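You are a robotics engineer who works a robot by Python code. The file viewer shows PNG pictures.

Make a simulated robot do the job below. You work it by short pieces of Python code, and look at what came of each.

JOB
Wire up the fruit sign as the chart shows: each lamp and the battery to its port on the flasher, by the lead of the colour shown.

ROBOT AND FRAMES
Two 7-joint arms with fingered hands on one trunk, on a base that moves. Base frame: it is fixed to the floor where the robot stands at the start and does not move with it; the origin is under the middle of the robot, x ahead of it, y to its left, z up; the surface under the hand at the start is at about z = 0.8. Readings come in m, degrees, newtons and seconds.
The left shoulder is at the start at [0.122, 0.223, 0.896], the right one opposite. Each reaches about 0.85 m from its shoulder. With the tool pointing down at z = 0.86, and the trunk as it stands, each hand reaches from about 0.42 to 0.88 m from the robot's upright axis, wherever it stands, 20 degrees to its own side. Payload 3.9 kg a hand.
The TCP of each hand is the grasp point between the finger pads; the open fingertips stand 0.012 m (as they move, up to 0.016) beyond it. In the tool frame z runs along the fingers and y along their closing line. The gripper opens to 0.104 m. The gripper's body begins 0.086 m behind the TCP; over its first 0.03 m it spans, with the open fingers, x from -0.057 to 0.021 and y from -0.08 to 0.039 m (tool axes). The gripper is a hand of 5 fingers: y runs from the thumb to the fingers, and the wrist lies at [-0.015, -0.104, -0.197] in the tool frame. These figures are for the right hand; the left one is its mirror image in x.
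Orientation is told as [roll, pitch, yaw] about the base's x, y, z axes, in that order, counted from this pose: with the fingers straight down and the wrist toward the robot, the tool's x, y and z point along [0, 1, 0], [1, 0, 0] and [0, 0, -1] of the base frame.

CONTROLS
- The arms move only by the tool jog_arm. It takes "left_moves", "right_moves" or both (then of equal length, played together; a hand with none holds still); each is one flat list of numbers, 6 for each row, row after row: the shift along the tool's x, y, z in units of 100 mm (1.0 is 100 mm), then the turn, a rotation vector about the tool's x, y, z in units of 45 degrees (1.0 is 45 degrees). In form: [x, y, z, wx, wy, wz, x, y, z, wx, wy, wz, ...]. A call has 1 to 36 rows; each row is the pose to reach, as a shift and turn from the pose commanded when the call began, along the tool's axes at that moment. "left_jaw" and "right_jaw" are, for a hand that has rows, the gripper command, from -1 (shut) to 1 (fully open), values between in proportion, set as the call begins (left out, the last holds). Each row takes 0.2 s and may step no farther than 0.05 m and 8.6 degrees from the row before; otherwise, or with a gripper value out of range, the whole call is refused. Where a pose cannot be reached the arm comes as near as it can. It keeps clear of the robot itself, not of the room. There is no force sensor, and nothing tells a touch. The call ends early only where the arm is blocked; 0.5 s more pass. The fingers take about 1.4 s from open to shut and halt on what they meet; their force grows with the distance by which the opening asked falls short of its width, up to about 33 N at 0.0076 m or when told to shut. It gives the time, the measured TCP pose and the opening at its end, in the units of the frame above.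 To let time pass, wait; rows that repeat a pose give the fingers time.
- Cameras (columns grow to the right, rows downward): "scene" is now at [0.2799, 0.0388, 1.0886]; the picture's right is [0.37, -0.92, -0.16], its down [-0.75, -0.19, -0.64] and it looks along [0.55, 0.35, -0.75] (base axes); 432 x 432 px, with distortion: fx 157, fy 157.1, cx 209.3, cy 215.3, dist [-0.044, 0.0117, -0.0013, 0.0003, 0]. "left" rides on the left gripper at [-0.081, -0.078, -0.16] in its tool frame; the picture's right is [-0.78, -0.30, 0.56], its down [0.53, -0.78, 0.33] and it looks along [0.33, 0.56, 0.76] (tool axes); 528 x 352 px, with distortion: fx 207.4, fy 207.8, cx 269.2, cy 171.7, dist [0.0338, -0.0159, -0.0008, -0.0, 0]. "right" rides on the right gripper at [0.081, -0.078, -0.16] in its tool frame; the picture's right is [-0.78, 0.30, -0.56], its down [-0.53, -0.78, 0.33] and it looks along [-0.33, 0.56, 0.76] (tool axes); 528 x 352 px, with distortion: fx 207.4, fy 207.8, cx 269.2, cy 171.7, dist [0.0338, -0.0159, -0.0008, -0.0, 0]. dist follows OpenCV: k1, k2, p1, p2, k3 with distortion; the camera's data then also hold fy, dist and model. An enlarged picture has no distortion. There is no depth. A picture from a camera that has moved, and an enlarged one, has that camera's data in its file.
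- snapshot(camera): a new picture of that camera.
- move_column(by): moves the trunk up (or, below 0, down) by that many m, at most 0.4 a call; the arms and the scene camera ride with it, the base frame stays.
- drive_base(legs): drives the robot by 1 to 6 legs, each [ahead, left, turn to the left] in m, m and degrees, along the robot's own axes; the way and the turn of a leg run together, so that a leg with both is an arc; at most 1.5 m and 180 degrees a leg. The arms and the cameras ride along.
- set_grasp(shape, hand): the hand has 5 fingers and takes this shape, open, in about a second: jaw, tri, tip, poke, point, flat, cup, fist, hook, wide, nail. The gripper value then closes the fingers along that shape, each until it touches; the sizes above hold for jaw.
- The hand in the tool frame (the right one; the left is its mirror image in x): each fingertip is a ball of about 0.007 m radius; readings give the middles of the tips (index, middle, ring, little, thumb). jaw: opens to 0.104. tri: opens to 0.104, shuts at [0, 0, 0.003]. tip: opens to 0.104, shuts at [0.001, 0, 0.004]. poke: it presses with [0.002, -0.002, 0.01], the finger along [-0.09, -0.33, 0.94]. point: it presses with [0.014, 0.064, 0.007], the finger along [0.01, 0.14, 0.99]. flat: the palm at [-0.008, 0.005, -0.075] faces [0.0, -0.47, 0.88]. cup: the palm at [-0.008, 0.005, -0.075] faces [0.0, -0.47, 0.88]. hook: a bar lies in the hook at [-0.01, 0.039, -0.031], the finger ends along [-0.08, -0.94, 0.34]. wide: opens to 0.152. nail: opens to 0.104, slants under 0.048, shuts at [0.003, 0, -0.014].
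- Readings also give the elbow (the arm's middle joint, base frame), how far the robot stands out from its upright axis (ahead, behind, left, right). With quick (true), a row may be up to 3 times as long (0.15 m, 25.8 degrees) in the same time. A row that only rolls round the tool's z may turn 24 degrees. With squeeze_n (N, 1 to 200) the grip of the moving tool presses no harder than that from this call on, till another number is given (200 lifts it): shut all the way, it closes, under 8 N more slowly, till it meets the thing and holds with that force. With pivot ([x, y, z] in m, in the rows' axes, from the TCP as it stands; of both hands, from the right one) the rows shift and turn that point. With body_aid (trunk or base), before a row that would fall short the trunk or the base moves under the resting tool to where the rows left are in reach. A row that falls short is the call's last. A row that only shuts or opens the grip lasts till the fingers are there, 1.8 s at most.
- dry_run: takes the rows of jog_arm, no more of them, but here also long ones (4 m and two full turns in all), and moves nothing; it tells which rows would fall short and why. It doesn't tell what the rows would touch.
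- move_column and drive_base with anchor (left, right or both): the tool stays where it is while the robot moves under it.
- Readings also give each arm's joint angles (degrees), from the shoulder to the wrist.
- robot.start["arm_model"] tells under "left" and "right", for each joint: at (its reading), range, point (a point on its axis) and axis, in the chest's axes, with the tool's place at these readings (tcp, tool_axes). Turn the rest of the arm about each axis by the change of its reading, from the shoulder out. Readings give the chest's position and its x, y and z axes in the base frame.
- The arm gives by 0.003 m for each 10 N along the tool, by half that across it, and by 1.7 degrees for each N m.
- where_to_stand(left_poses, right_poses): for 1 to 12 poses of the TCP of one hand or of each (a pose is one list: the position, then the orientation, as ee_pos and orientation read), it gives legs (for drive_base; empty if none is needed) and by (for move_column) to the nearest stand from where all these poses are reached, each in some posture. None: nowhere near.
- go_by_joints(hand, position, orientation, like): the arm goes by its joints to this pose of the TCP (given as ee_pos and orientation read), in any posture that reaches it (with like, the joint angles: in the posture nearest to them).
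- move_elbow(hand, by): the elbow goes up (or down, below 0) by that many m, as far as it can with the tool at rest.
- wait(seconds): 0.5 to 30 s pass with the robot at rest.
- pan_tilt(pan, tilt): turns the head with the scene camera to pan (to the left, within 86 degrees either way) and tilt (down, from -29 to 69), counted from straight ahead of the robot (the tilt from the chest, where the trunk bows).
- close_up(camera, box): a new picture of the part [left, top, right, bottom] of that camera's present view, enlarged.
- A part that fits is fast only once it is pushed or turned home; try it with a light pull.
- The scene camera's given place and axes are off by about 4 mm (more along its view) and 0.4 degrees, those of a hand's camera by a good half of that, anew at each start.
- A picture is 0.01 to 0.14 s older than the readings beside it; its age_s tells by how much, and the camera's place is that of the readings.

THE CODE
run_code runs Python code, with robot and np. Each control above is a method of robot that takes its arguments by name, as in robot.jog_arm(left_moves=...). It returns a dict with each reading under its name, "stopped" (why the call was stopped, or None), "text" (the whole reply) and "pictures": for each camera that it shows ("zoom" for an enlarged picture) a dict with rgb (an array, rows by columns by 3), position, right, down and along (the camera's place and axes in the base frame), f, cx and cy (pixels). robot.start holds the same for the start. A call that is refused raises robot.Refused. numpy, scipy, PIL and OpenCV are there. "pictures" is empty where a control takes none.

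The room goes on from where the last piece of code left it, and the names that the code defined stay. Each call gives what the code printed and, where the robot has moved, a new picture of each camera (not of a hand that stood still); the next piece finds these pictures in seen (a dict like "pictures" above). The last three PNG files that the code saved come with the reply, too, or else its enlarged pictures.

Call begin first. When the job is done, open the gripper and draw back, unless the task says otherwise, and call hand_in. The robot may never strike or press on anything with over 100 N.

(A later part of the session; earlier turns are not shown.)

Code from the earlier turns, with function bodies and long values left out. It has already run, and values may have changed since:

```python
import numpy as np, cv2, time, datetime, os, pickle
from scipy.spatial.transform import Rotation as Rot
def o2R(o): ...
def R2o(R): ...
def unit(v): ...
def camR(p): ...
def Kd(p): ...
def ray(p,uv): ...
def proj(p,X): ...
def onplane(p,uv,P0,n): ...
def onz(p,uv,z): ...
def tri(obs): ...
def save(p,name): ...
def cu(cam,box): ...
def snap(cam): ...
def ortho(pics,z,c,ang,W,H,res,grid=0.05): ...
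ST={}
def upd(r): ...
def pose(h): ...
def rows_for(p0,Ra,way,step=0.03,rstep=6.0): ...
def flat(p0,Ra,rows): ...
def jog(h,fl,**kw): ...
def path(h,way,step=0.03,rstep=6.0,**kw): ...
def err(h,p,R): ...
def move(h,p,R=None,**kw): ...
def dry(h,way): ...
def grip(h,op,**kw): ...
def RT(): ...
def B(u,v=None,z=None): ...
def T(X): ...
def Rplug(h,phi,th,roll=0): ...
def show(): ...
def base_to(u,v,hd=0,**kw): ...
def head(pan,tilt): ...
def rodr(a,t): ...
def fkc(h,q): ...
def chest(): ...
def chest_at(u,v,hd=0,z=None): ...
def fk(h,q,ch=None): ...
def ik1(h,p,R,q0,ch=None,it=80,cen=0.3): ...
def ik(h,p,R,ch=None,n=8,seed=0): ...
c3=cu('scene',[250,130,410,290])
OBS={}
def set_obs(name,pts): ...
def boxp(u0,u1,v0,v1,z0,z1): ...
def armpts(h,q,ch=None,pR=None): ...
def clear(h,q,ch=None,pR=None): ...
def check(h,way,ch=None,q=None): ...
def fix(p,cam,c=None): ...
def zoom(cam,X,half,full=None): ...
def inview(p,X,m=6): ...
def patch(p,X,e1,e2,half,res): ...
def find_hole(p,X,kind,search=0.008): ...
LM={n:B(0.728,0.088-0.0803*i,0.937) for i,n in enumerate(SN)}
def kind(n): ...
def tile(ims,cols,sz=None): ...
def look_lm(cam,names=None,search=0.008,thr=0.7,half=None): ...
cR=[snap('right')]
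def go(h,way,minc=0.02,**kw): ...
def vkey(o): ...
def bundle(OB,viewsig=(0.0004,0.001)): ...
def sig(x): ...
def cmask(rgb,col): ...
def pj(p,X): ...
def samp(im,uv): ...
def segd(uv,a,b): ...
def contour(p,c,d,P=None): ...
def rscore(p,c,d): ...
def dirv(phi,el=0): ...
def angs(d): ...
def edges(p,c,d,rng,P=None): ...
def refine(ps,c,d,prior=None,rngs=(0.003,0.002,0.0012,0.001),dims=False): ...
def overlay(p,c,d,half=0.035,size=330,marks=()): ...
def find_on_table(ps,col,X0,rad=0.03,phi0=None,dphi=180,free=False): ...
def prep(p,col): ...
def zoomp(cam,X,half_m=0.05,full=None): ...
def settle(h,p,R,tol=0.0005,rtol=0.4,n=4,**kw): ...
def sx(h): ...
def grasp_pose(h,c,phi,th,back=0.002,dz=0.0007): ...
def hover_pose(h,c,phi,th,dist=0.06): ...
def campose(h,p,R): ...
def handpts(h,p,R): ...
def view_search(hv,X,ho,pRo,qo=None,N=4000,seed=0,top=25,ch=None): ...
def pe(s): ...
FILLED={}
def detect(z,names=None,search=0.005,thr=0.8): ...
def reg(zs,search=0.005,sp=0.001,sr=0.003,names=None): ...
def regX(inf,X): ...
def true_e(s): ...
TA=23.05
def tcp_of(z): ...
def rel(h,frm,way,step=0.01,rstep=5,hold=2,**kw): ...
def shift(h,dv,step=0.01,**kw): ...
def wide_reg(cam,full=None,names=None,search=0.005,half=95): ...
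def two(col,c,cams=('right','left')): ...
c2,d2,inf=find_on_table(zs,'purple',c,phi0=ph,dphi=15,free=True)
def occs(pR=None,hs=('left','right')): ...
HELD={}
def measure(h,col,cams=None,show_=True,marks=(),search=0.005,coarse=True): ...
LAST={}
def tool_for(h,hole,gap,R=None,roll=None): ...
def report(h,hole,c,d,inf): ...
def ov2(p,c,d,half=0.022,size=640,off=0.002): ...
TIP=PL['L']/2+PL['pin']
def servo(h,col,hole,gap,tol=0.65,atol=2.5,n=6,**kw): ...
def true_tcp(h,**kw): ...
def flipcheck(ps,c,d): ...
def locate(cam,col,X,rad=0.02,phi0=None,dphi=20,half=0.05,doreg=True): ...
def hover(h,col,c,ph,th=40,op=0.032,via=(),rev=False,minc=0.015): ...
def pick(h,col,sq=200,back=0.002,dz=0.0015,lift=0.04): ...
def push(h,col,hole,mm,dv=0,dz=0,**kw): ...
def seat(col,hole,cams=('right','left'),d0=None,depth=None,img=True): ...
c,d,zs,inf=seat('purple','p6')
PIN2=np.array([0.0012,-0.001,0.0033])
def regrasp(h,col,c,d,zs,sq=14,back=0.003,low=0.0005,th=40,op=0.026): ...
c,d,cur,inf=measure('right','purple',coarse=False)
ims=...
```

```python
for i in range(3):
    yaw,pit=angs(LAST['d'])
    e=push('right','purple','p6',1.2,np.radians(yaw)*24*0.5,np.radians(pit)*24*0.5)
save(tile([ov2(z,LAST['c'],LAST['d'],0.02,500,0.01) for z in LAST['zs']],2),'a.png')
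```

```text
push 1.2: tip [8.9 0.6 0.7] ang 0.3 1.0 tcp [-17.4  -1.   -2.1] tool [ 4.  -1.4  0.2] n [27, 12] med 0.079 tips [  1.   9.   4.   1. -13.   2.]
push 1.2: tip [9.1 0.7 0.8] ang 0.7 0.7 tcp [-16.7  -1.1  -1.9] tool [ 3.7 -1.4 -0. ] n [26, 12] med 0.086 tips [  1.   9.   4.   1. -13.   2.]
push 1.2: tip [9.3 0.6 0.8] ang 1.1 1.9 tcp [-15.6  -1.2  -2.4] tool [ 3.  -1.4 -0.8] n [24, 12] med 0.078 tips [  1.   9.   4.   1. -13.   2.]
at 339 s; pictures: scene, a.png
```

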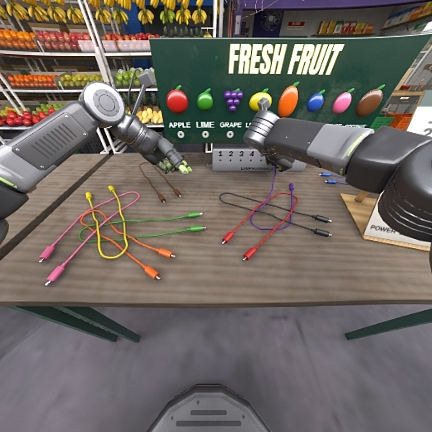

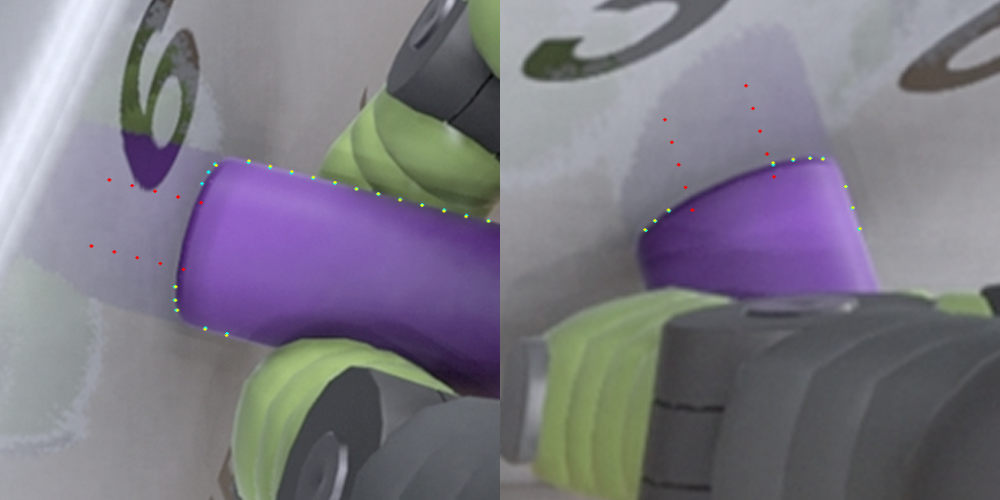

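```python
for i in range(4):
    e=push('right','purple','p6',-1.5)
    if e[0]<8.3: break
e=push('right','purple','p6',2.0)
grip('right',0.026); print(ST['right_opening'])
shift('right',B(-0.004,0,0.025),0.006); shift('right',B(-0.03,0.015,0.015),0.012)
c,d,zs,inf=seat('purple','p6')
```

```text
push -1.5: tip [9.3 0.6 0.8] ang 1.1 1.9 tcp [-15.7  -1.6  -2.2] tool [ 3.1 -1.7 -0.5] n [24, 12] med 0.068 tips [  2.   8.   4.   1. -13.   2.]
push -1.5: tip [9.3 0.5 0.7] ang 1.1 1.8 tcp [-16.4  -1.8  -2.4] tool [ 3.6 -1.9 -0.2] n [24, 11] med 0.062 tips [  2.   8.   4.   1. -13.   4.]
push -1.5: tip [9.3 0.6 0.7] ang 0.8 1.7 tcp [-16.7  -1.8  -2.9] tool [ 4.2 -2.1 -0.4] n [25, 12] med 0.082 tips [  2.   8.   4.   1. -13.   4.]
push -1.5: tip [9.2 0.4 0.6] ang -0.1 0.9 tcp [-17.4  -1.7  -2.7] tool [ 4.7 -2.   0. ] n [26, 11] med 0.075 tips [  2.   8.   4.   2. -13.   3.]
push 2.0: tip [9.1 0.5 0.6] ang -0.1 0.1 tcp [-17.   -1.8  -2.6] tool [ 4.4 -2.3 -0.5] n [28, 12] med 0.089 tips [  2.   8.   4.   0. -13.   3.]
0.0294
seat p6 purple tip [9.1 0.4 0.5] ang -0.6 -0.3 {'n': [45, 41], 'med': 0.096}
at 355 s; pictures: scene, right, a.png
```

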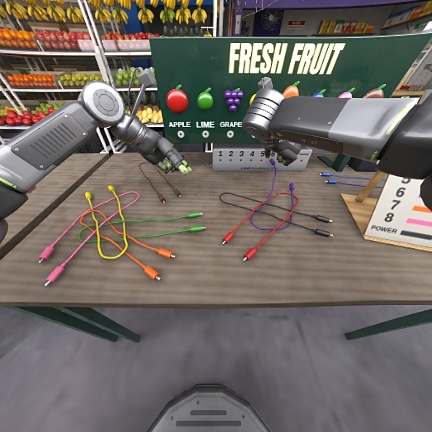

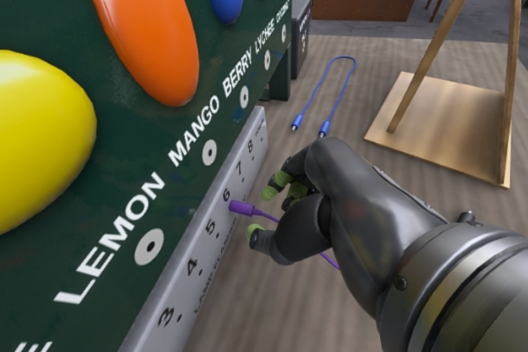

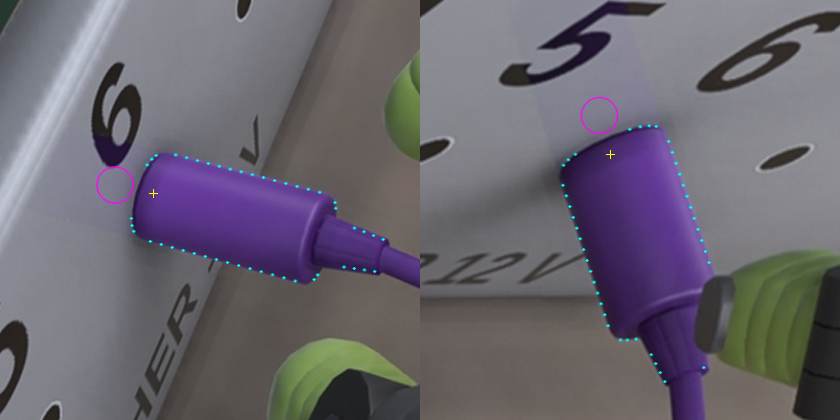

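```python
FILLED['p6']='purple'; HOFF=np.array([0,0.0005,0.0006])
f5=fix(cR[5],'right'); f1=fix(cR[1],'right'); f3=fix(c3,'scene'); f2=fix(c2,'right') if isinstance(c2,dict) else None
print('TL',*[T(x) if i==0 else x for i,x in enumerate(tri([(f5,(345,120)),(f3,(163,56))]))])
print('TR',*[T(x) if i==0 else x for i,x in enumerate(tri([(f5,(450,76)),(f3,(385,54))]))])
for uv in [(318,134),(457,174),(475,78),(370,65)]: print(T(onz(f1,uv,0.808)))
def park(h,z=1.1):
    b=ST['robot x, y, heading']; Rb=Rot.from_euler('z',b[2],degrees=True).as_matrix(); s=1 if h=='left' else -1; p,R=pose(h); hd=b[2]-TA
    tp=np.array([b[0],b[1],0])+Rb@np.array([0.56,0.27*s,z]); way=[]
    if p[2]<0.97: way.append((p+B(-0.03 if T(p)[0]>0.6 else 0,0,0.97-p[2]),R))
    way.append((tp,Rplug(h,hd-s*45,45))); return go(h,way,minc=0.01)
park('right'); park('left'); head(0,20); show()
```

```text
TL [ 0.5492 -0.4236  1.0657] [2.0786 2.0786]
TR [ 0.4703 -0.6013  1.0921] [1.4429 1.4429]
[ 0.575  -0.4294  0.808 ]
[ 0.3949 -0.3761  0.808 ]
[ 0.3309 -0.5998  0.808 ]
[ 0.5004 -0.6521  0.808 ]
left T [0.4364 0.2706 1.0996] o [-44.6, -0.4, 68.4] open 0.0976 q [155.9, 58.4, -75.6, 102.5, 82.3, -95.7, 102.7] elb [0.137  0.4946 1.025 ]
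right T [ 0.4349 -0.2705  1.0985] o [45.2, 0.2, -21.8] open 0.0293 q [155.2, 58.9, -74.7, 102.7, -97.4, 95.3, -77.3] elb [ 0.1365 -0.4908  1.0222]
base T [-0.1218  0.0014] 0.05000000000000071 chest [-0.0321  0.0017  0.9099] trav [-0.05, 0.341] t 364.9
at 365 s; pictures: scene, right, left
```

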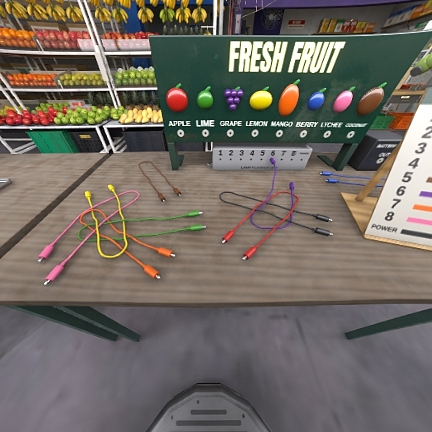

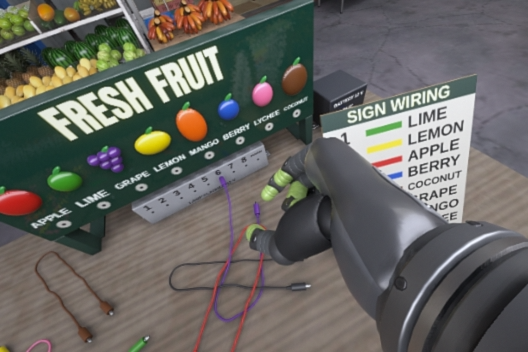

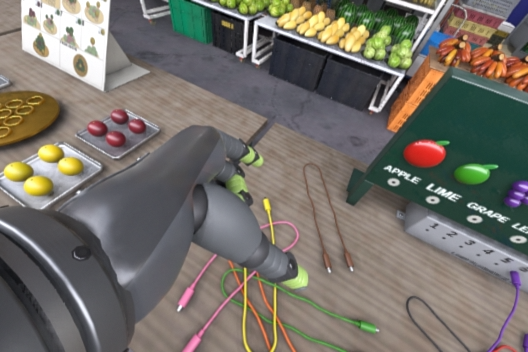

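```python
set_obs('chart',[[0.39,-0.37,0.8],[0.325,-0.605,0.8],[0.58,-0.425,0.8],[0.505,-0.66,0.8],[0.552,-0.418,1.075],[0.487,-0.64,1.075],[0.53,-0.412,1.075],[0.465,-0.635,1.075]])
lib14=r'''
QN={'right':np.array([145,40,-95,85,-112,95,-45.]),'left':np.array([145,40,-85,85,90,-90,80.])}
def base_now(): b=ST['robot x, y, heading']; t=T([b[0],b[1],0]); return t[0],t[1],b[2]-TA
def rate(h,poses,ch,q=None):
    q=QN[h] if q is None else q; mm=99;cl=(9,);qs=[]
    for p,R in poses:
        q,e,m=ik1(h,p,R,q,ch,it=30,cen=0.15)
        if e>0.002: return None
        c=clear(h,q,ch); c2=min(((E[:,:3]@T(X)+E[:,3]).max()-r,n,o) for n,X,r in armpts(h,q,ch) if n in('upper','fore') for o,E in OBS.items())
        mm=min(mm,m,(q[3]-20)*0.6); cl=min(cl,(round(float(c2[0]),3),)+c2[1:]); qs.append(q.round())
    return mm,cl,qs
def plan_base(h,poses,hds=(0,),us=None,vs=None,top=3,z=None):
    u0,v0,h0=base_now(); t=T(poses[0][0]); s=1 if h=='right' else -1; out=[]
    cands=[(u0,v0,h0)]+[(u,v,hd) for u in (us if us is not None else [u for u in np.arange(-0.42,-0.03,0.06) if 0.5<t[0]-u<0.9]) for v in (vs if vs is not None else t[1]+s*np.arange(-0.1,0.51,0.1)) for hd in hds]
    for u,v,hd in cands:
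        r=rate(h,poses,chest_at(u,v,hd,z))
        if r: out.append((round(min(r[0],22)/22+min(r[1][0],0.07)/0.05-0.5*np.hypot(u-u0,v-v0)-abs(hd-h0)*0.005+(0.15 if (u,v,hd)==cands[0] else 0),2),(round(float(u),3),round(float(v),3),round(float(hd),1)),round(r[0]),r[1],r[2][0]))
    out.sort(key=lambda o:-o[0])
    for o in out[:top]: print('  base',o)
    return out[0][1] if out else None
def tool_for(h,hole,gap,R=None):
    ct,dt=HELD[h]; R=pose(h)[1] if R is None else R; n=dirv(0); d=R@dt; ax=np.cross(d,n); a=np.arctan2(np.linalg.norm(ax),d@n)
    R=Rot.from_rotvec(unit(ax)*a).as_matrix()@R if a>1e-6 else R
    return LM[hole]+B(HOFF)-n*gap-R@(ct+dt*TIP),R
def tiperr(hole,c=None,d=None):
    c=LAST['c'] if c is None else c; d=LAST['d'] if d is None else d; return (T(c+d*TIP-LM[hole])-HOFF)*1000
def good(inf): return sum(inf['n'])>=22 and min(inf['n'])>=4 and inf['med']<0.2 and all(r[0]>=2 for r in inf['reg'])
def line(tag,h,hole,inf):
    print('%s tip %s ang %.1f %.1f tool %s n %s med %s reg %s op %.1f'%(tag,tiperr(hole).round(1),*angs(LAST['d']),(HELD[h][0]*1000).round(1),inf['n'],inf['med'],[r[0] for r in inf['reg']],ST[h+'_opening']*1000))
def meas(tag,h,col,hole,coarse=False,**kw):
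    old=HELD[h]; c,d,cur,inf=measure(h,col,marks=[LM[hole]],coarse=coarse,**kw); line(tag,h,hole,inf); LAST['inf']=inf
    if not good(inf): HELD[h]=old; raise RuntimeError('poor fit')
    return tiperr(hole)
def servo(h,col,hole,gap,tol=0.6,atol=2.5,n=7):
    for i in range(n+1):
        c,d,cur=LAST['c'],LAST['d'],LAST['cur']; e=tiperr(hole); an=np.hypot(*angs(d))
        if np.hypot(e[1],e[2])<tol and abs(e[0]+gap*1000)<1.2 and an<atol*1.2: return True
        if i==n: return False
        if an<atol:
            dv=-B(e/1000+[gap,0,0]); tp=(cur[0]+dv*(0.6 if np.linalg.norm(dv)<0.002 else 1),cur[1])
        else: tp=tool_for(h,hole,gap,cur[1])
        rel(h,cur,[tp],step=0.006,rstep=3); meas('servo',h,col,hole)
def push(h,col,hole,mm,dv=0,dz=0):
    cur=LAST['cur']; rel(h,cur,[(cur[0]+B(mm,dv,dz)/1000,cur[1])],step=0.002); return meas('push %.1f'%mm,h,col,hole)
def start_in(h,col,hole,depth=3.0):
    assert servo(h,col,hole,0.007,tol=1.5,n=3) and servo(h,col,hole,0.0013), 'servo'
    e=tiperr(hole); lag=0
    for i in range(8):
        yaw,pit=angs(LAST['d']); st=float(np.clip(depth+0.4-e[0],0.8,1.6))
        cv,cz=(-0.5*e[1],-0.5*e[2]) if e[0]<0.8 else (np.radians(yaw)*10,np.radians(pit)*10)
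        e2=push(h,col,hole,st,cv,cz); lag+=st-(e2[0]-e[0]); e=e2
        if e[0]>=depth: return True
        if lag>3.2 or np.hypot(*angs(LAST['d']))>6: break
    print('stalled, lag',lag); return e[0]>2.4
def push_home(h,col,hole):
    e=tiperr(hole); lag=0
    for i in range(12):
        yaw,pit=angs(LAST['d']); st=0.5 if (i==0 and abs(pit)>3) else 2.0 if e[0]<8 else 1.5; flush=e[0]>8.6
        e2=push(h,col,hole,st,np.radians(yaw)*24*0.6,np.radians(pit)*24*0.6); lag+=st-(e2[0]-e[0]); e=e2
        if e[0]>8.6 and (flush or e[0]>9.0): break
        if lag>10 or np.hypot(*angs(LAST['d']))>9: print('stalled',lag); break
    LAST['lag']=lag; return e[0]>8.6
def let_go(h,col,hole,unload=3.0,op=0.021):
    if unload: shift(h,B(-unload/1000,0,0),0.002)
    jog(h,[0]*6*4,jaw=op/0.052-1)
    shift(h,B(-0.003,0,0.022),0.006); shift(h,B(-0.022,0.012*sx(h)[0],0.012),0.012)
    c,d,zs,inf=seat(col,hole); LAST.update(c=c,d=d,zs=zs); return tiperr(hole)
'''
open('lib14.py','w').write(lib14); exec(lib14)
c,d,z,inf=locate('scene','red',B(0.375,-0.11,0.807),0.03,doreg=False); ph=angs(d)[0]
t=time.time(); b=plan_base('right',[hover_pose('right',c,ph,40),grasp_pose('right',c,ph,40)],hds=(0,20)); print(time.time()-t)
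b=plan_base('right',[grasp_pose('right',LM['p3']-dirv(0)*0.025,0,40)])
```

```text
locate scene red [ 0.3571 -0.0899] 132.6 {'n': [44], 'med': 0.099, 'sc': [0.67], 'blob': 1, 'reg': 0}
  base (np.float64(1.19), (-0.18, -0.137, 20.0), 22, (0.018, 'upper', 'table'), array([ 119.,   72.,  -75.,  111.,  -61.,   59., -150.]))
  base (np.float64(1.12), (-0.18, -0.237, 0.0), 28, (0.012, 'upper', 'table'), array([ 116.,   22.,  -73.,   88.,  -73.,   57., -144.]))
  base (np.float64(0.97), (-0.24, -0.237, 20.0), 25, (0.01, 'upper', 'table'), array([ 116.,   51.,  -74.,   95.,  -69.,   58., -147.]))
1.446603775024414
  base (np.float64(2.31), (-0.12, 0.179, 0.0), 23, (0.072, 'upper', 'table'), array([ 131.,   24., -106.,   59., -124.,   84.,  -41.]))
  base (np.float64(2.31), (-0.06, 0.179, 0.0), 23, (0.07, 'upper', 'table'), array([ 135.,   33., -107.,   79., -124.,   92.,  -33.]))
  base (np.float64(2.25), (-0.12, 0.079, 0.0), 19, (0.075, 'upper', 'table'), array([ 131.,   11., -108.,   52., -120.,   88.,  -36.]))
at 367 s; pictures: 750_zoom.png
```

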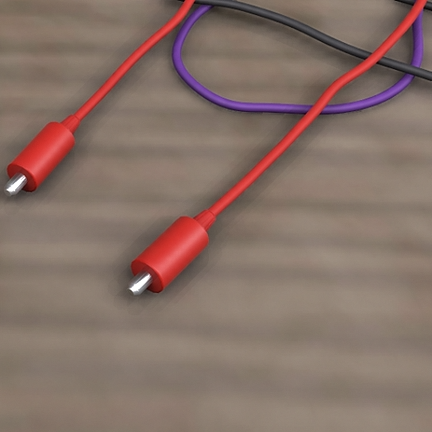

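```python
for zc in (1.0,1.08,1.15):
    print(zc)
    plan_base('right',[hover_pose('right',c,ph,40),grasp_pose('right',c,ph,40)],hds=(0,),z=zc,top=2)
    plan_base('right',[grasp_pose('right',LM['p3']-dirv(0)*0.025,0,40)],z=zc,top=2,us=(-0.12,-0.06,0,0.04))
    plan_base('right',[grasp_pose('right',LM['p9']-dirv(0)*0.025,0,40)],z=zc,top=1,us=(-0.12,-0.06,0,0.04))
    plan_base('right',[grasp_pose('right',LM['lemon']-dirv(0)*0.025,0,40)],z=zc,top=1,us=(-0.12,-0.06,0,0.04))
```

```text
1.0
  base (np.float64(2.1), (-0.18, -0.237, 0.0), 25, (0.061, 'upper', 'table'), array([ 110.,   24.,  -81.,   92.,  -77.,   48., -147.]))
  base (np.float64(1.44), (-0.18, -0.137, 0.0), 15, (0.042, 'upper', 'table'), array([ 106.,   39.,  -75.,   98.,  -70.,   54., -157.]))
  base (np.float64(2.35), (-0.06, 0.079, 0.0), 24, (0.099, 'fore', 'lamps'), array([ 128.,   20., -112.,   77., -124.,   91.,  -18.]))
  base (np.float64(2.34), (-0.12, 0.079, 0.0), 22, (0.099, 'fore', 'lamps'), array([ 123.,   12., -110.,   56., -124.,   84.,  -28.]))
  base (np.float64(2.17), (-0.12, 0.151, 0.0), 19, (0.073, 'fore', 'chart'), array([ 120.,   41., -104.,   51., -129.,   63.,  -52.]))
  base (np.float64(2.33), (-0.12, 0.144, 0.0), 23, (0.099, 'fore', 'lamps'), array([ 131.,   24., -106.,   59., -124.,   84.,  -41.]))
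1.08
  base (np.float64(2.03), (-0.18, -0.237, 0.0), 20, (0.063, 'fore', 'chart'), array([ 104.,   24.,  -87.,   91.,  -78.,   40., -152.]))
  base (np.float64(1.58), (-0.18, -0.137, 0.0), 9, (0.063, 'fore', 'chart'), array([  99.,   39.,  -80.,   97.,  -73.,   47., -163.]))
  base (np.float64(2.37), (-0.06, -0.021, 0.0), 24, (0.098, 'upper', 'chart'), array([ 119.,    3., -114.,   64., -124.,   91.,  -11.]))
  base (np.float64(2.35), (-0.06, 0.079, 0.0), 27, (0.099, 'fore', 'lamps'), array([ 120.,   19., -114.,   76., -129.,   88.,  -12.]))
  base (np.float64(2.11), (-0.12, 0.151, 0.0), 17, (0.079, 'fore', 'chart'), array([ 113.,   39., -106.,   49., -132.,   57.,  -45.]))
  base (np.float64(2.37), (-0.122, 0.001, 0.1), 18, (0.099, 'fore', 'lamps'), array([ 124.,    6., -110.,   50., -123.,   86.,  -29.]))
1.15
  base (np.float64(1.73), (-0.18, -0.237, 0.0), 13, (0.063, 'fore', 'chart'), array([  98.,   23.,  -91.,   87.,  -78.,   34., -159.]))
  base (np.float64(1.26), (-0.18, -0.137, 0.0), 2, (0.063, 'fore', 'chart'), array([  92.,   37.,  -82.,   93.,  -74.,   42., -170.]))
  base (np.float64(2.37), (-0.06, -0.021, 0.0), 23, (0.099, 'fore', 'lamps'), array([ 111.,    1., -116.,   59., -129.,   87.,   -8.]))
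  base (np.float64(2.35), (-0.06, 0.079, 0.0), 31, (0.099, 'fore', 'lamps'), array([ 112.,   17., -116.,   71., -133.,   84.,   -8.]))
  base (np.float64(2.17), (-0.06, 0.151, 0.0), 21, (0.065, 'fore', 'chart'), array([ 107.,   49., -108.,   67., -143.,   59.,  -30.]))
  base (np.float64(2.36), (-0.06, -0.056, 0.0), 23, (0.099, 'fore', 'lamps'), array([ 121.,    4., -114.,   65., -122.,   92.,  -12.]))
at 367 s; pictures: none, as the robot has not moved
```

```python
upd(robot.move_column(by=0.12)); show(); print(ST['chest axes'])
base_to(-0.19,-0.22,0); show(); head(0,30)
o,ims=look_lm('scene',names=['apple','lime','grape','lemon','mango','berry','lychee','p1','p3','p9'],search=0.012)
zsx=[fix(dict(x['p']),'scene') for x in o]
print([ (x['n'],(T(onplane(z_,x['uv'],LM[x['n']],dirv(0))-LM[x['n']])*1000).round(1)[1:]) for x,z_ in zip(o,zsx)])
c,d,z,inf=locate('scene','red',c,0.03,doreg=False); ph=angs(d)[0]
hp=hover_pose('right',c,ph,40); print(dry('right',[(hp[0]+[0,0,0.15],hp[1]),hp])['text']); print(check('right',[(hp[0]+[0,0,0.15],hp[1]),hp]))
```

```text
left T [0.4382 0.2704 1.218 ] o [-44.7, -0.2, 68.1] open 0.0976 q [110.6, 46.3, -40.9, 97.2, 59.8, -105.7, 93.2] elb [0.1711 0.4499 1.1   ]
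right T [ 0.4381 -0.268   1.2164] o [45.4, 0.0, -21.8] open 0.0293 q [121.1, 53.1, -58.1, 98.0, -110.7, 95.8, -81.7] elb [ 0.1318 -0.4752  1.1269]
base T [-0.1218  0.0014] 0.05000000000000071 chest [-0.0976  0.001   1.0495] trav [-0.17, 0.221] t 371.1
[[0.9058, 0.3841, -0.1789], [-0.3904, 0.9206, 0.0001], [0.1647, 0.0697, 0.9839]]
left T [0.3696 0.0467 1.2205] o [-44.9, -0.1, 68.4] open 0.0976 q [110.7, 46.2, -41.0, 97.0, 59.8, -105.9, 93.5] elb [0.098  0.2298 1.1037]
right T [ 0.3696 -0.4902  1.2187] o [45.5, 0.0, -21.7] open 0.0293 q [121.2, 53.0, -58.1, 97.9, -110.6, 96.0, -81.8] elb [ 0.0659 -0.694   1.1281]
base T [-0.1872 -0.2202] -0.4499999999999993 chest [-0.1665 -0.2206  1.0509] trav [-0.169, 0.223] t 373.5
[('apple', array([0.1, 0.1])), ('lime', array([0.1, 0.1])), ('p1', array([0.2, 0.1])), ('grape', array([ 0.1, -0. ])), ('lemon', array([ 0., -0.])), ('p3', array([ 0.1, -0. ])), ('mango', array([0.2, 0.1])), ('berry', array([0.1, 0.1])), ('p9', array([0.2, 0.1])), ('lychee', array([0.4, 0.2]))]
locate scene red [ 0.3575 -0.0896] 133.5 {'n': [48], 'med': 0.188, 'sc': [0.75], 'blob': 1, 'reg': 0}
every row is in reach
right fingertips at the last pose, as now bent (base frame): [[0.399, 0.038, 0.86], [0.426, 0.0, 0.893], [0.441, -0.011, 0.89], [0.451, -0.017, 0.887], [0.383, -0.001, 0.861]]
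((0.06, 'wrist2', 'chart'), np.float64(0.0), 5, array([  82.,   16.,  -65.,   71.,  -81.,   60., -167.]))
at 377 s; pictures: scene, right, left, 757_zoom.png, 758_zoom.png, 760_zoom.png
```

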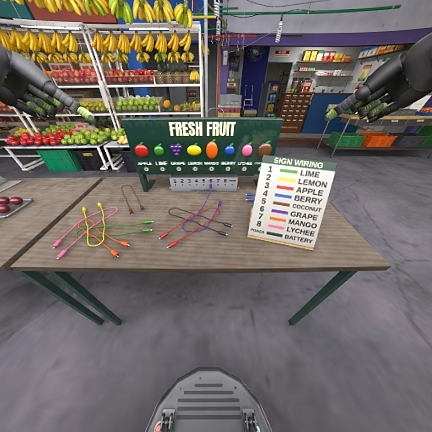

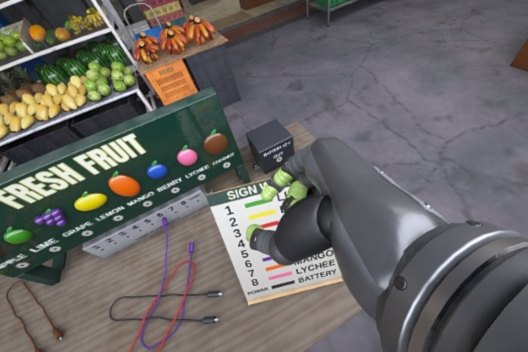

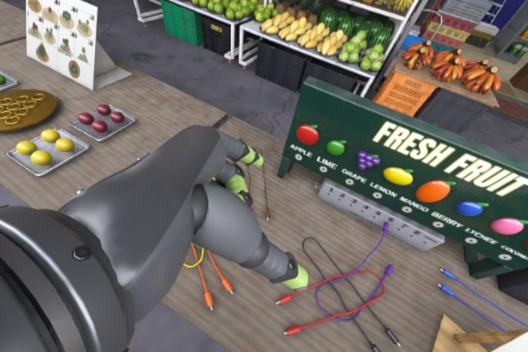

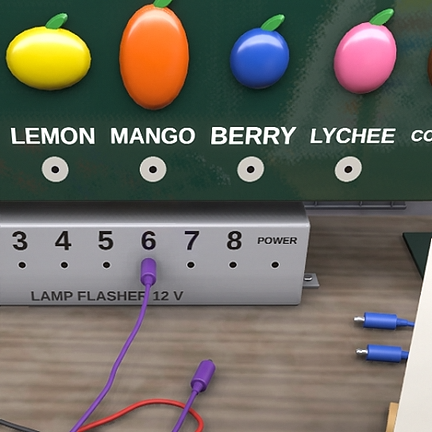

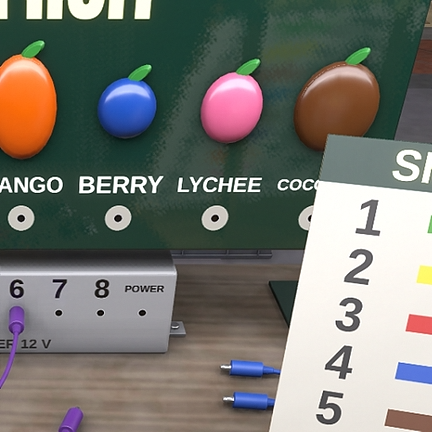

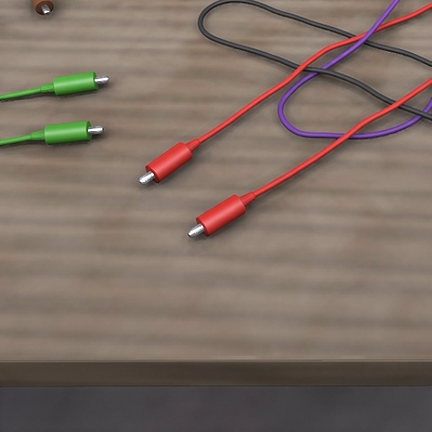

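```python
go('right',[(hp[0]+[0,0,0.22],Rplug('right',100,40))])
upd(robot.move_elbow(hand='right',by=0.06)); show()
c,d=hover('right','red',c,ph,via=[(hp[0]+[0,0,0.12],hp[1])]); show(); print(clear('right',ST['right_joint angles']))
```

```text
left T [0.3698 0.0502 1.2206] o [-44.9, -0.1, 68.4] open 0.0976 q [110.8, 46.2, -40.9, 97.1, 59.9, -106.0, 93.5] elb [0.1018 0.229  1.1037]
right T [ 0.3683 -0.1377  1.0841] o [40.0, 0.3, 32.9] open 0.0293 q [119.7, 23.4, -83.9, 88.3, -89.2, 54.4, -104.3] elb [ 0.1593 -0.559   1.1472]
base T [-0.187  -0.2201] -0.4499999999999993 chest [-0.1663 -0.2216  1.0496] trav [-0.169, 0.223] t 384.4
locate right red [ 0.3564 -0.0896] 132.7 {'n': [46], 'med': 0.035, 'sc': [0.71], 'blob': 1, 'reg': 4}
left T [0.3702 0.0505 1.2205] o [-44.9, 0.0, 68.4] open 0.0976 q [110.9, 46.2, -40.9, 97.1, 59.9, -106.0, 93.5] elb [0.1018 0.229  1.1037]
right T [ 0.3694 -0.136   0.8633] o [39.7, -0.1, 66.7] open 0.0293 q [88.0, 18.8, -75.8, 72.2, -72.2, 53.2, -168.0] elb [ 0.1808 -0.5314  0.9818]
base T [-0.1872 -0.2202] -0.4499999999999993 chest [-0.1661 -0.2203  1.0485] trav [-0.169, 0.223] t 387.5
(0.062, 'wrist2', 'chart')
at 388 s; pictures: scene, right, a.png
```

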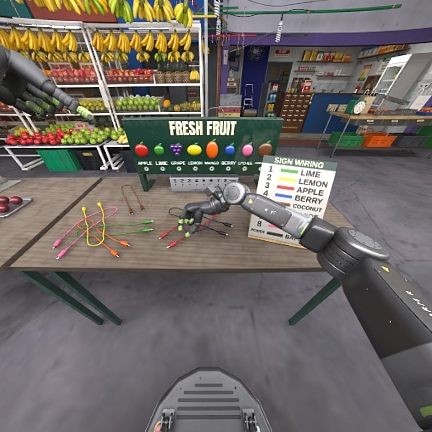

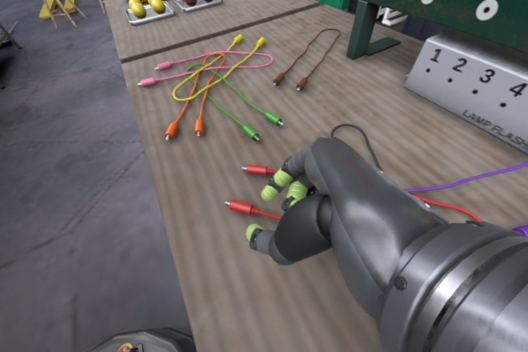

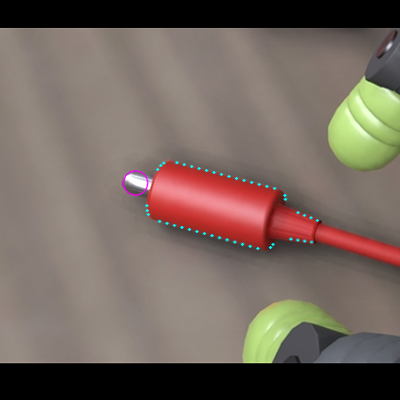

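```python
upd(robot.move_elbow(hand='right',by=0.05)); print(ST['right_joint angles'],T(ST['right_elbow']))
c,d,z,inf=locate('right','red',c,0.015,ph,20); LAST.update(c=c,d=d,z=z)
print(pick('right','red',sq=10)); print(ST['right_joint angles'])
print(plan_base('right',[grasp_pose('right',LM['p3']-dirv(0)*0.025,0,40)],us=(-0.08,-0.04,0,0.04)))
```

```text
[93.9, 19.7, -86.0, 72.2, -62.4, 47.6, -171.0] [ 0.1838 -0.5375  1.0123]
locate right red [ 0.3565 -0.0897] 132.6 {'n': [46], 'med': 0.038, 'sc': [0.71], 'blob': 1, 'reg': 4}
locate right red [ 0.3559 -0.0904] 133.2 {'n': [27], 'med': 0.045, 'sc': [0.39], 'blob': 1, 'reg': 0}
opening 0.013 0.013 [ 0.0015  0.0129  0.0032  0.0012 -0.0111  0.0027]
True
[93.5, 14.6, -88.5, 71.4, -64.9, 42.8, -166.4]
  base (np.float64(2.26), (0.0, -0.021, 0.0), 25, (0.099, 'fore', 'lamps'), array([ 108.,    4., -115.,   64., -121.,   90.,  -12.]))
  base (np.float64(2.23), (-0.04, 0.079, 0.0), 25, (0.099, 'fore', 'lamps'), array([ 106.,   14., -114.,   62., -126.,   83.,  -20.]))
  base (np.float64(2.22), (0.0, 0.079, 0.0), 28, (0.099, 'fore', 'lamps'), array([ 109.,   19., -116.,   76., -126.,   87.,  -13.]))
(0.0, -0.021, 0.0)
at 400 s; pictures: scene, right, a.png
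```

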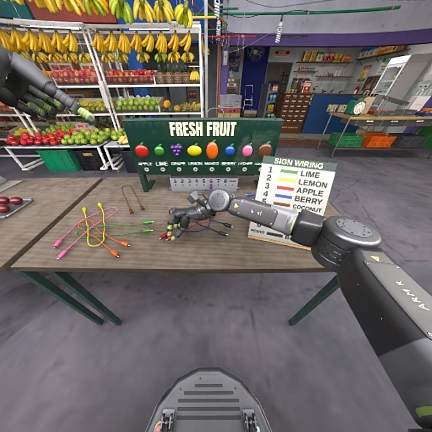

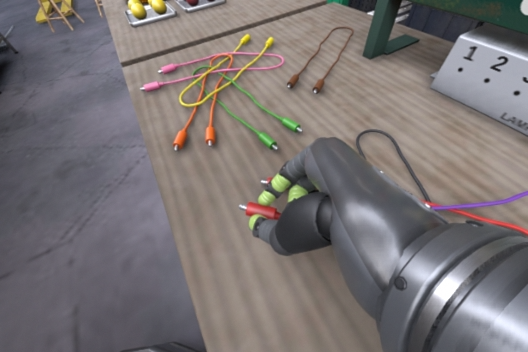

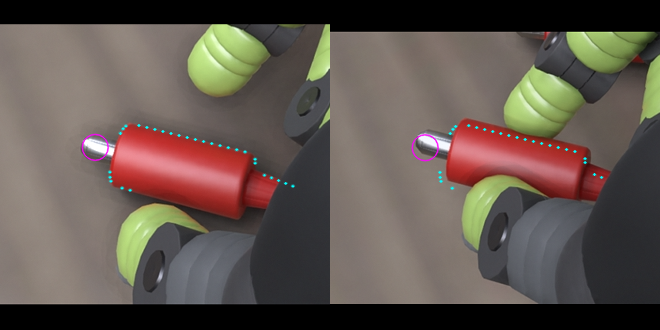

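```python
go('right',[(B(0.40,-0.10,0.89),Rplug('right',100,40)),(B(0.48,-0.13,0.89),Rplug('right',55,40))],step=0.02,rstep=5)
r=base_to(-0.10,0.05,0,anchor='right'); show()
go('right',[(B(0.60,-0.13,0.88),Rplug('right',20,40))],step=0.02,rstep=5)
r=base_to(-0.03,0.08,0,anchor='right'); show()
gp=grasp_pose('right',LM['p3']-dirv(0)*0.027,0,40); qo=ik1('right',*gp,ST['right_joint angles'])[0]
vs=view_search('left',LM['p3'],'right',gp,qo)
for v in vs: print(np.round(v[:4]),T(v[4]),np.round(v[6:9],2),v[9].round(),T(fk('left',v[9])[2][3]))
save(zoomp('right',pose('right')[0],0.04),'a.png')
```

```text
left T [0.4559 0.3171 1.22  ] o [-44.9, -0.1, 68.4] open 0.0976 q [111.3, 46.0, -40.9, 96.7, 59.9, -106.2, 93.3] elb [0.187  0.4957 1.0989]
right T [ 0.4829 -0.1324  0.89  ] o [39.9, -0.1, -12.2] open 0.0117 q [121.7, 54.0, -118.0, 118.4, -137.9, 53.8, -45.0] elb [ 0.1541 -0.4293  1.1091]
base T [-0.1038  0.0479] -0.05000000000000071 chest [-0.0791  0.0469  1.0465] trav [-0.166, 0.225] t 412.1
left T [0.5297 0.351  1.2207] o [-44.9, -0.1, 68.5] open 0.0976 q [111.5, 46.0, -40.9, 96.7, 59.9, -106.3, 93.3] elb [0.2593 0.5274 1.0994]
right T [ 0.5997 -0.1288  0.8764] o [39.8, 0.1, -46.7] open 0.0107 q [117.0, 38.6, -115.0, 107.6, -134.3, 82.6, -19.1] elb [ 0.29   -0.3344  1.1089]
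base T [-0.0275  0.0806] 0.34999999999999787 chest [-0.0055  0.0788  1.0465] trav [-0.166, 0.225] t 416.7
[  43. -103.   32.   40.] [0.6945 0.202  0.8782] [61.74 15.67  0.45] [  96.   41. -103.   74.   62.    9.   52.] [0.2895 0.5009 1.0168]
[ 54. -94.  37.  12.] [0.6767 0.2115 0.875 ] [66.01 24.48  0.45] [ 74.  35. -51.  75.  74. -45.  31.] [0.2844 0.4767 0.9292]
[ 56. -91.  50.   4.] [0.668  0.1545 0.8784] [66.45 26.95  0.42] [ 73.  30. -49.  73.  77. -46.  40.] [0.2954 0.4495 0.9159]
at 418 s; pictures: scene, right, left, a.png
```

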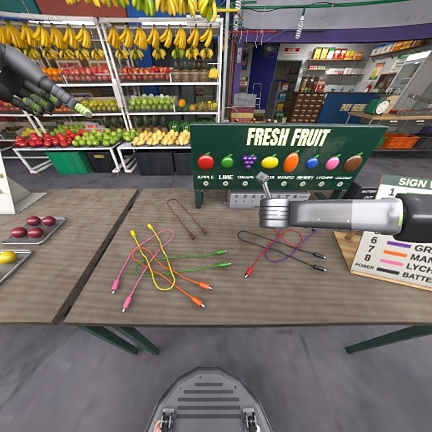

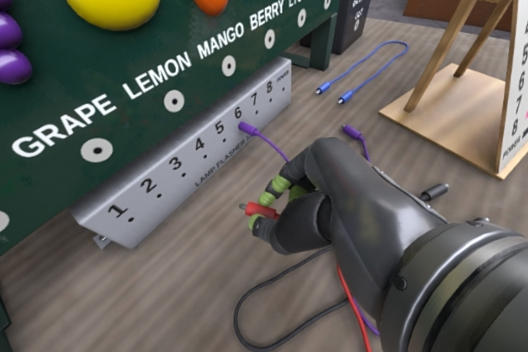

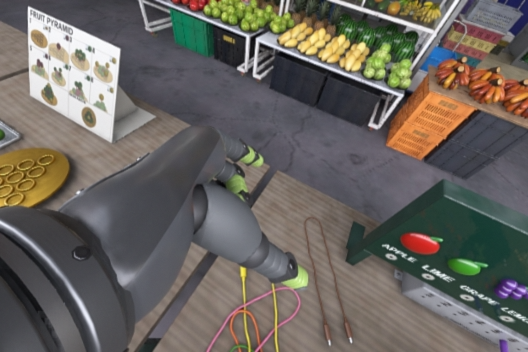

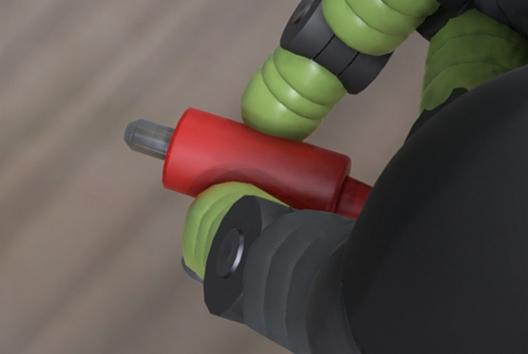

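```python
def viewpose(hole):
    t=T(LM[hole]); return B(0.635,t[1]+0.285,t[2]+0.04),Rplug('left',-90,48,-8)
def bring_viewer(hole):
    p,R=viewpose(hole); p0,R0_=pose('left'); way=[(p,R)]
    if p0[2]>p[2]+0.1: way=[(p+B(-0.05,0.05,0.12),R)]+way
    go('left',way)
def approach(h,col,hole,th=40,roll=0,gap=0.02,via=()):
    tp=tool_for(h,hole,gap,Rplug(h,0,th,roll)); go(h,list(via)+[(tp[0]+B(-0.025,0,0.01),tp[1]),tp],step=0.02,rstep=5,minc=0.012); upd(robot.wait(seconds=0.5))
    try: meas('first',h,col,hole,coarse=True)
    except RuntimeError: meas('again',h,col,hole,coarse=True)
    meas('second',h,col,hole)
bring_viewer('p3'); approach('right','red','p3')
print(start_in('right','red','p3'))
```

```text
first tip [-21.5  -0.8   2.3] ang 1.0 5.8 tool [-0.6  0.9  6. ] n [25, 22] med 0.064 reg [10, 13] op 11.9
second tip [-21.5  -0.9   2.3] ang 1.0 5.8 tool [-0.6  0.9  6.1] n [25, 22] med 0.067 reg [10, 13] op 11.9
servo tip [-6.6 -0.7  0.1] ang -4.2 0.4 tool [-0.1  0.8  6.5] n [23, 21] med 0.091 reg [9, 11] op 10.5
servo tip [-7.2 -0.2 -0.6] ang 0.8 -0.3 tool [-0.4  0.8  6.2] n [23, 23] med 0.073 reg [10, 11] op 10.8
servo tip [-1.6 -0.5 -1.1] ang -0.7 -3.8 tool [-0.8  1.1  6.7] n [23, 22] med 0.172 reg [9, 11] op 10.8
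servo tip [-0.7  1.9  1.1] ang 5.7 4.0 tool [-0.4  1.6  6.7] n [25, 23] med 0.072 reg [9, 9] op 10.7
servo tip [-1.3  0.6  0.3] ang 0.1 0.5 tool [-0.4  1.1  6.7] n [25, 22] med 0.12 reg [7, 11] op 10.4
servo tip [-1.1  0.1  0.2] ang 0.2 0.7 tool [-0.4  1.1  6.6] n [26, 24] med 0.068 reg [8, 11] op 10.4
push 1.6 tip [0.1 0.3 0.5] ang -1.3 1.8 tool [-0.6  0.2  6.4] n [25, 20] med 0.096 reg [2, 7] op 9.3
push 1.6 tip [0.8 0.3 0.6] ang -1.8 2.2 tool [-0.9  0.5  6.2] n [23, 21] med 0.131 reg [6, 8] op 9.4
push 1.6 tip [1.7 0.1 0.3] ang 1.2 4.2 tool [-2.1  0.5  6.4] n [19, 27] med 0.085 reg [5, 8] op 9.7
push 1.6 tip [ 2.3 -0.1  0. ] ang 2.4 2.6 tool [-2.9  1.3  6.8] n [17, 28] med 0.067 reg [5, 5] op 10.0
push 1.1 tip [ 3.4 -3.7 -7.8] ang -2.3 -2.9 tool [-5.7  3.3 11.8] n [15, 7] med 0.096 reg [5, 5] op 10.9
True
at 453 s; pictures: scene, right, left, a.png
```

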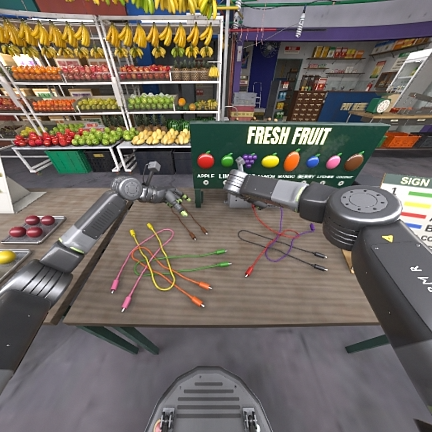

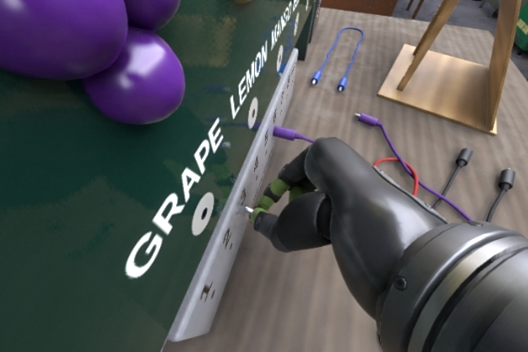

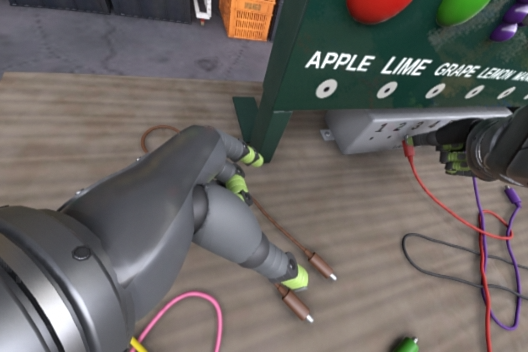

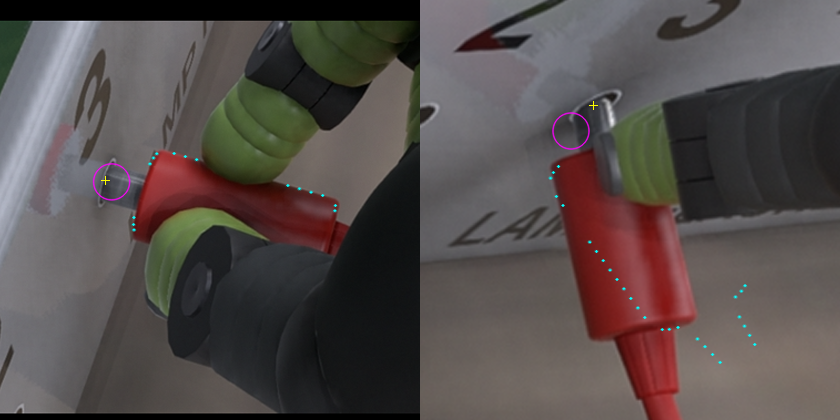

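```python
print(ST['right_opening'],ST['right_fingertips'])
shift('right',B(-0.002,0,0.010),0.003); shift('right',B(-0.025,0.012,0.02),0.01); grip('right',0.024)
def seat(col,hole,cams=('right','left'),img=True):
    zs=[]
    for cam in cams:
        full=snap(cam); z=zoomp(cam,LM[hole]-dirv(0)*0.018,0.04,full); w=wide_reg(cam,full); zz,inf=reg([z,w] if w else [z]); zs.append(prep(zz[0],col))
    H=LM[hole]+B(HOFF); best=None
    for dep in (0.0015,0.004,0.0065,0.009):
        for yw in(-14,-7,0,7,14):
            for pt in((0,7,14,21,28,35) if dep<0.005 else (-4,0,5)):
                d=dirv(yw,pt); c=H+d*(dep-TIP); sc=sum(rscore(z,c,d) for z in zs)
                if best is None or sc>best[0]: best=(sc,c,d)
    pr=lambda c,d:list(np.cross(H-c,d)/0.0005)
    c,d,inf=refine(zs,best[1],best[2],pr); inf['sc']=[round(rscore(z,c,d),2) for z in zs]
    print('seat',hole,col,'tip',tiperr(hole,c,d).round(1),'ang %.1f %.1f'%angs(d),inf)
    if img: save(tile([overlay(z,c,d,0.032,420,[LM[hole]]) for z in zs],len(zs)),'a.png')
    return c,d,zs,inf
c,d,zs,inf=seat('red','p3')
```

```text
0.0109 [[0.0002, 0.011, 0.003], [-0.0077, -0.0019, -0.0576], [-0.024, -0.004, -0.0651], [-0.0372, -0.0047, -0.0692], [0.0008, -0.0099, 0.0023]]
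seat p3 red tip [ 0.4 -0.4 -0.8] ang 1.3 30.8 {'n': [42, 47], 'med': 0.082, 'sc': [0.66, 0.73]}
at 460 s; pictures: scene, right, a.png
```

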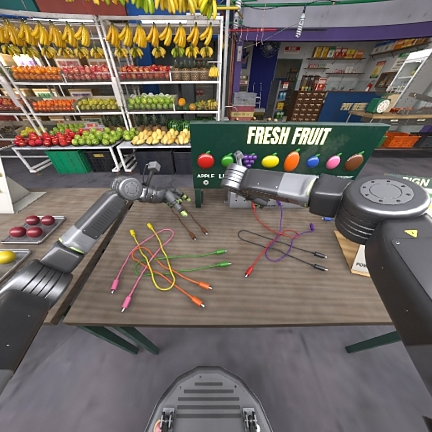

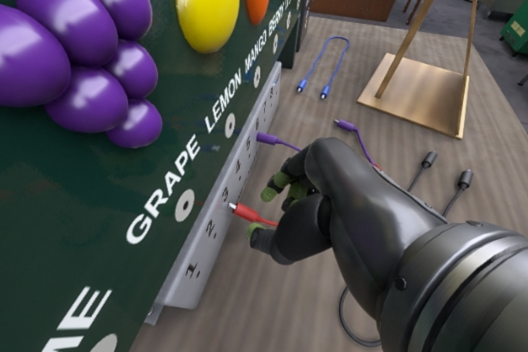

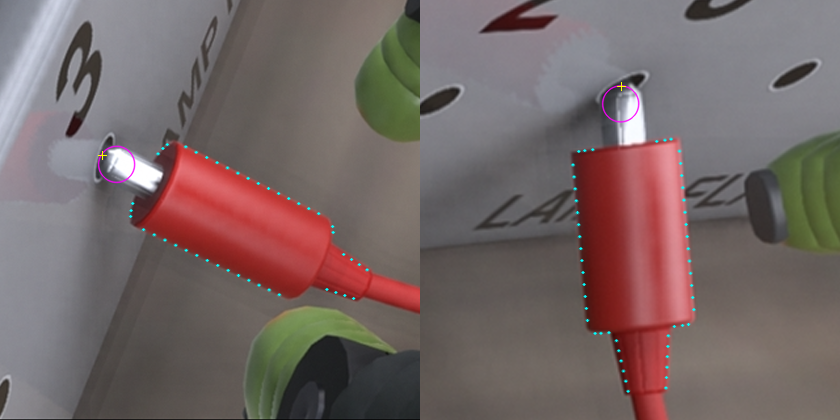

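```python
def regrasp(h,col,c,d,zs,sq=14,back=0.003,low=0.001,th=40,op=0.022,roll=0):
    R=Rplug(h,0,th,roll); cur=tcp_of(zs[0]); up=unit(np.array([0,0,1.])-d*d[2]); g=c-d*back-up*low-R@(PIN2*sx(h))
    if abs(ST[h+'_opening']-op)>0.004: grip(h,op)
    rel(h,cur,[(g+B(-0.004,0,0.024),R)],step=0.008)
    cur,inf=true_tcp(h); rel(h,cur,[(g+B(-0.003,0,0.018),R),(g,R)],step=0.004); cur,inf=true_tcp(h); print('regrasp err',T(cur[0]-g)*1000,inf['n'])
    if np.linalg.norm(cur[0]-g)>0.0011:
        rel(h,cur,[(cur[0]+0.7*(g-cur[0]),cur[1])],step=0.003); cur,inf=true_tcp(h); print('regrasp err',T(cur[0]-g)*1000)
    jog(h,[0]*6*8,jaw=-1,squeeze_n=sq); HELD[h]=(cur[1].T@(c-cur[0]),cur[1].T@d)
regrasp('right','red',c,d,zs,sq=8,th=48,op=0.024)
def good(inf): return sum(inf['n'])>=20 and min(inf['n'])>=4 and inf['med']<0.2 and all(r[0]>=2 for r in inf['reg'])
meas('held','right','red','p3',coarse=True); print(np.array(ST['right_fingertips'])[[0,4]].ravel())
```

```text
regrasp err [-0.1228  0.4028  0.0144] 7
held tip [ 0.1 -0.5 -1.5] ang 1.0 27.3 tool [ 4.  -0.7  2.3] n [31, 10] med 0.075 reg [7, 12] op 12.1
[ 0.0003  0.0118  0.0038 -0.0001 -0.0132  0.0025]
at 469 s; pictures: scene, right, a.png
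```

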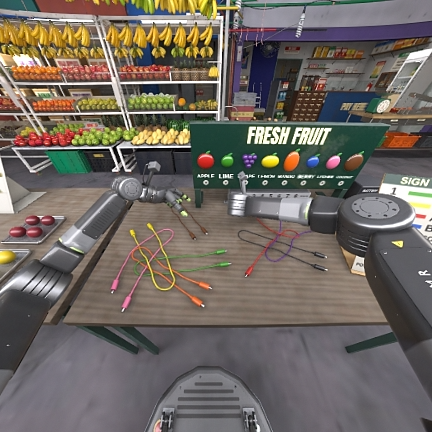

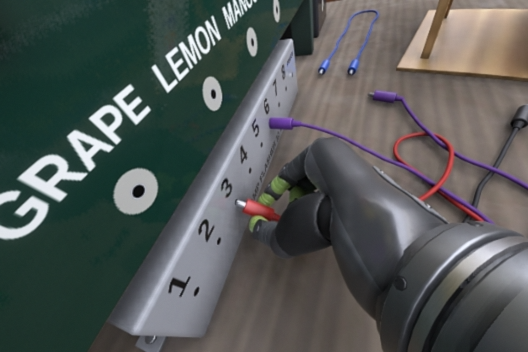

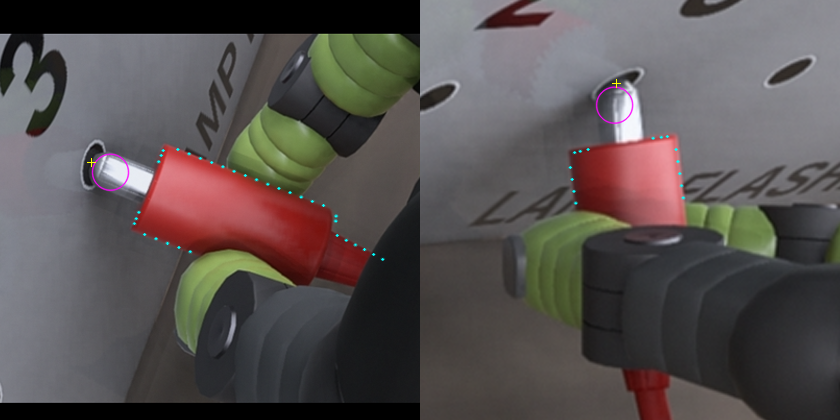

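```python
h='right';hole='p3';col='red'; ims=[]
for pit,th,dep in [(20,46,1.0),(13,44,1.3),(6,42,1.6),(0,40,1.9)]:
    c,d,cur=LAST['c'],LAST['d'],LAST['cur']; piv=cur[0]+cur[1]@PIN2; s=(c+d*TIP-piv)@d; foot=c+d*(TIP-s); offs=piv-foot
    d2=dirv(0,pit); R=Rplug(h,0,th); piv2=LM[hole]+B(HOFF)+dirv(0)*dep/1000-d2*s+Rot.from_rotvec(np.cross(d,d2)).apply(offs)
    rel(h,cur,[(piv2-R@PIN2,R)],step=0.002); e=meas('arc',h,col,hole,coarse=True)
    ims+=[overlay(z,LAST['c'],LAST['d'],0.028,240,[LM[hole]]) for z in LAST['zs']]
    if np.hypot(e[1],e[2])>2.5: break
save(tile(ims,4),'a.png')
```

```text
arc tip [-0.7  1.2  2.9] ang 3.7 29.8 tool [ 4.1 -0.3  3.3] n [31, 10] med 0.091 reg [8, 12] op 12.1
at 473 s; pictures: scene, right, a.png
```

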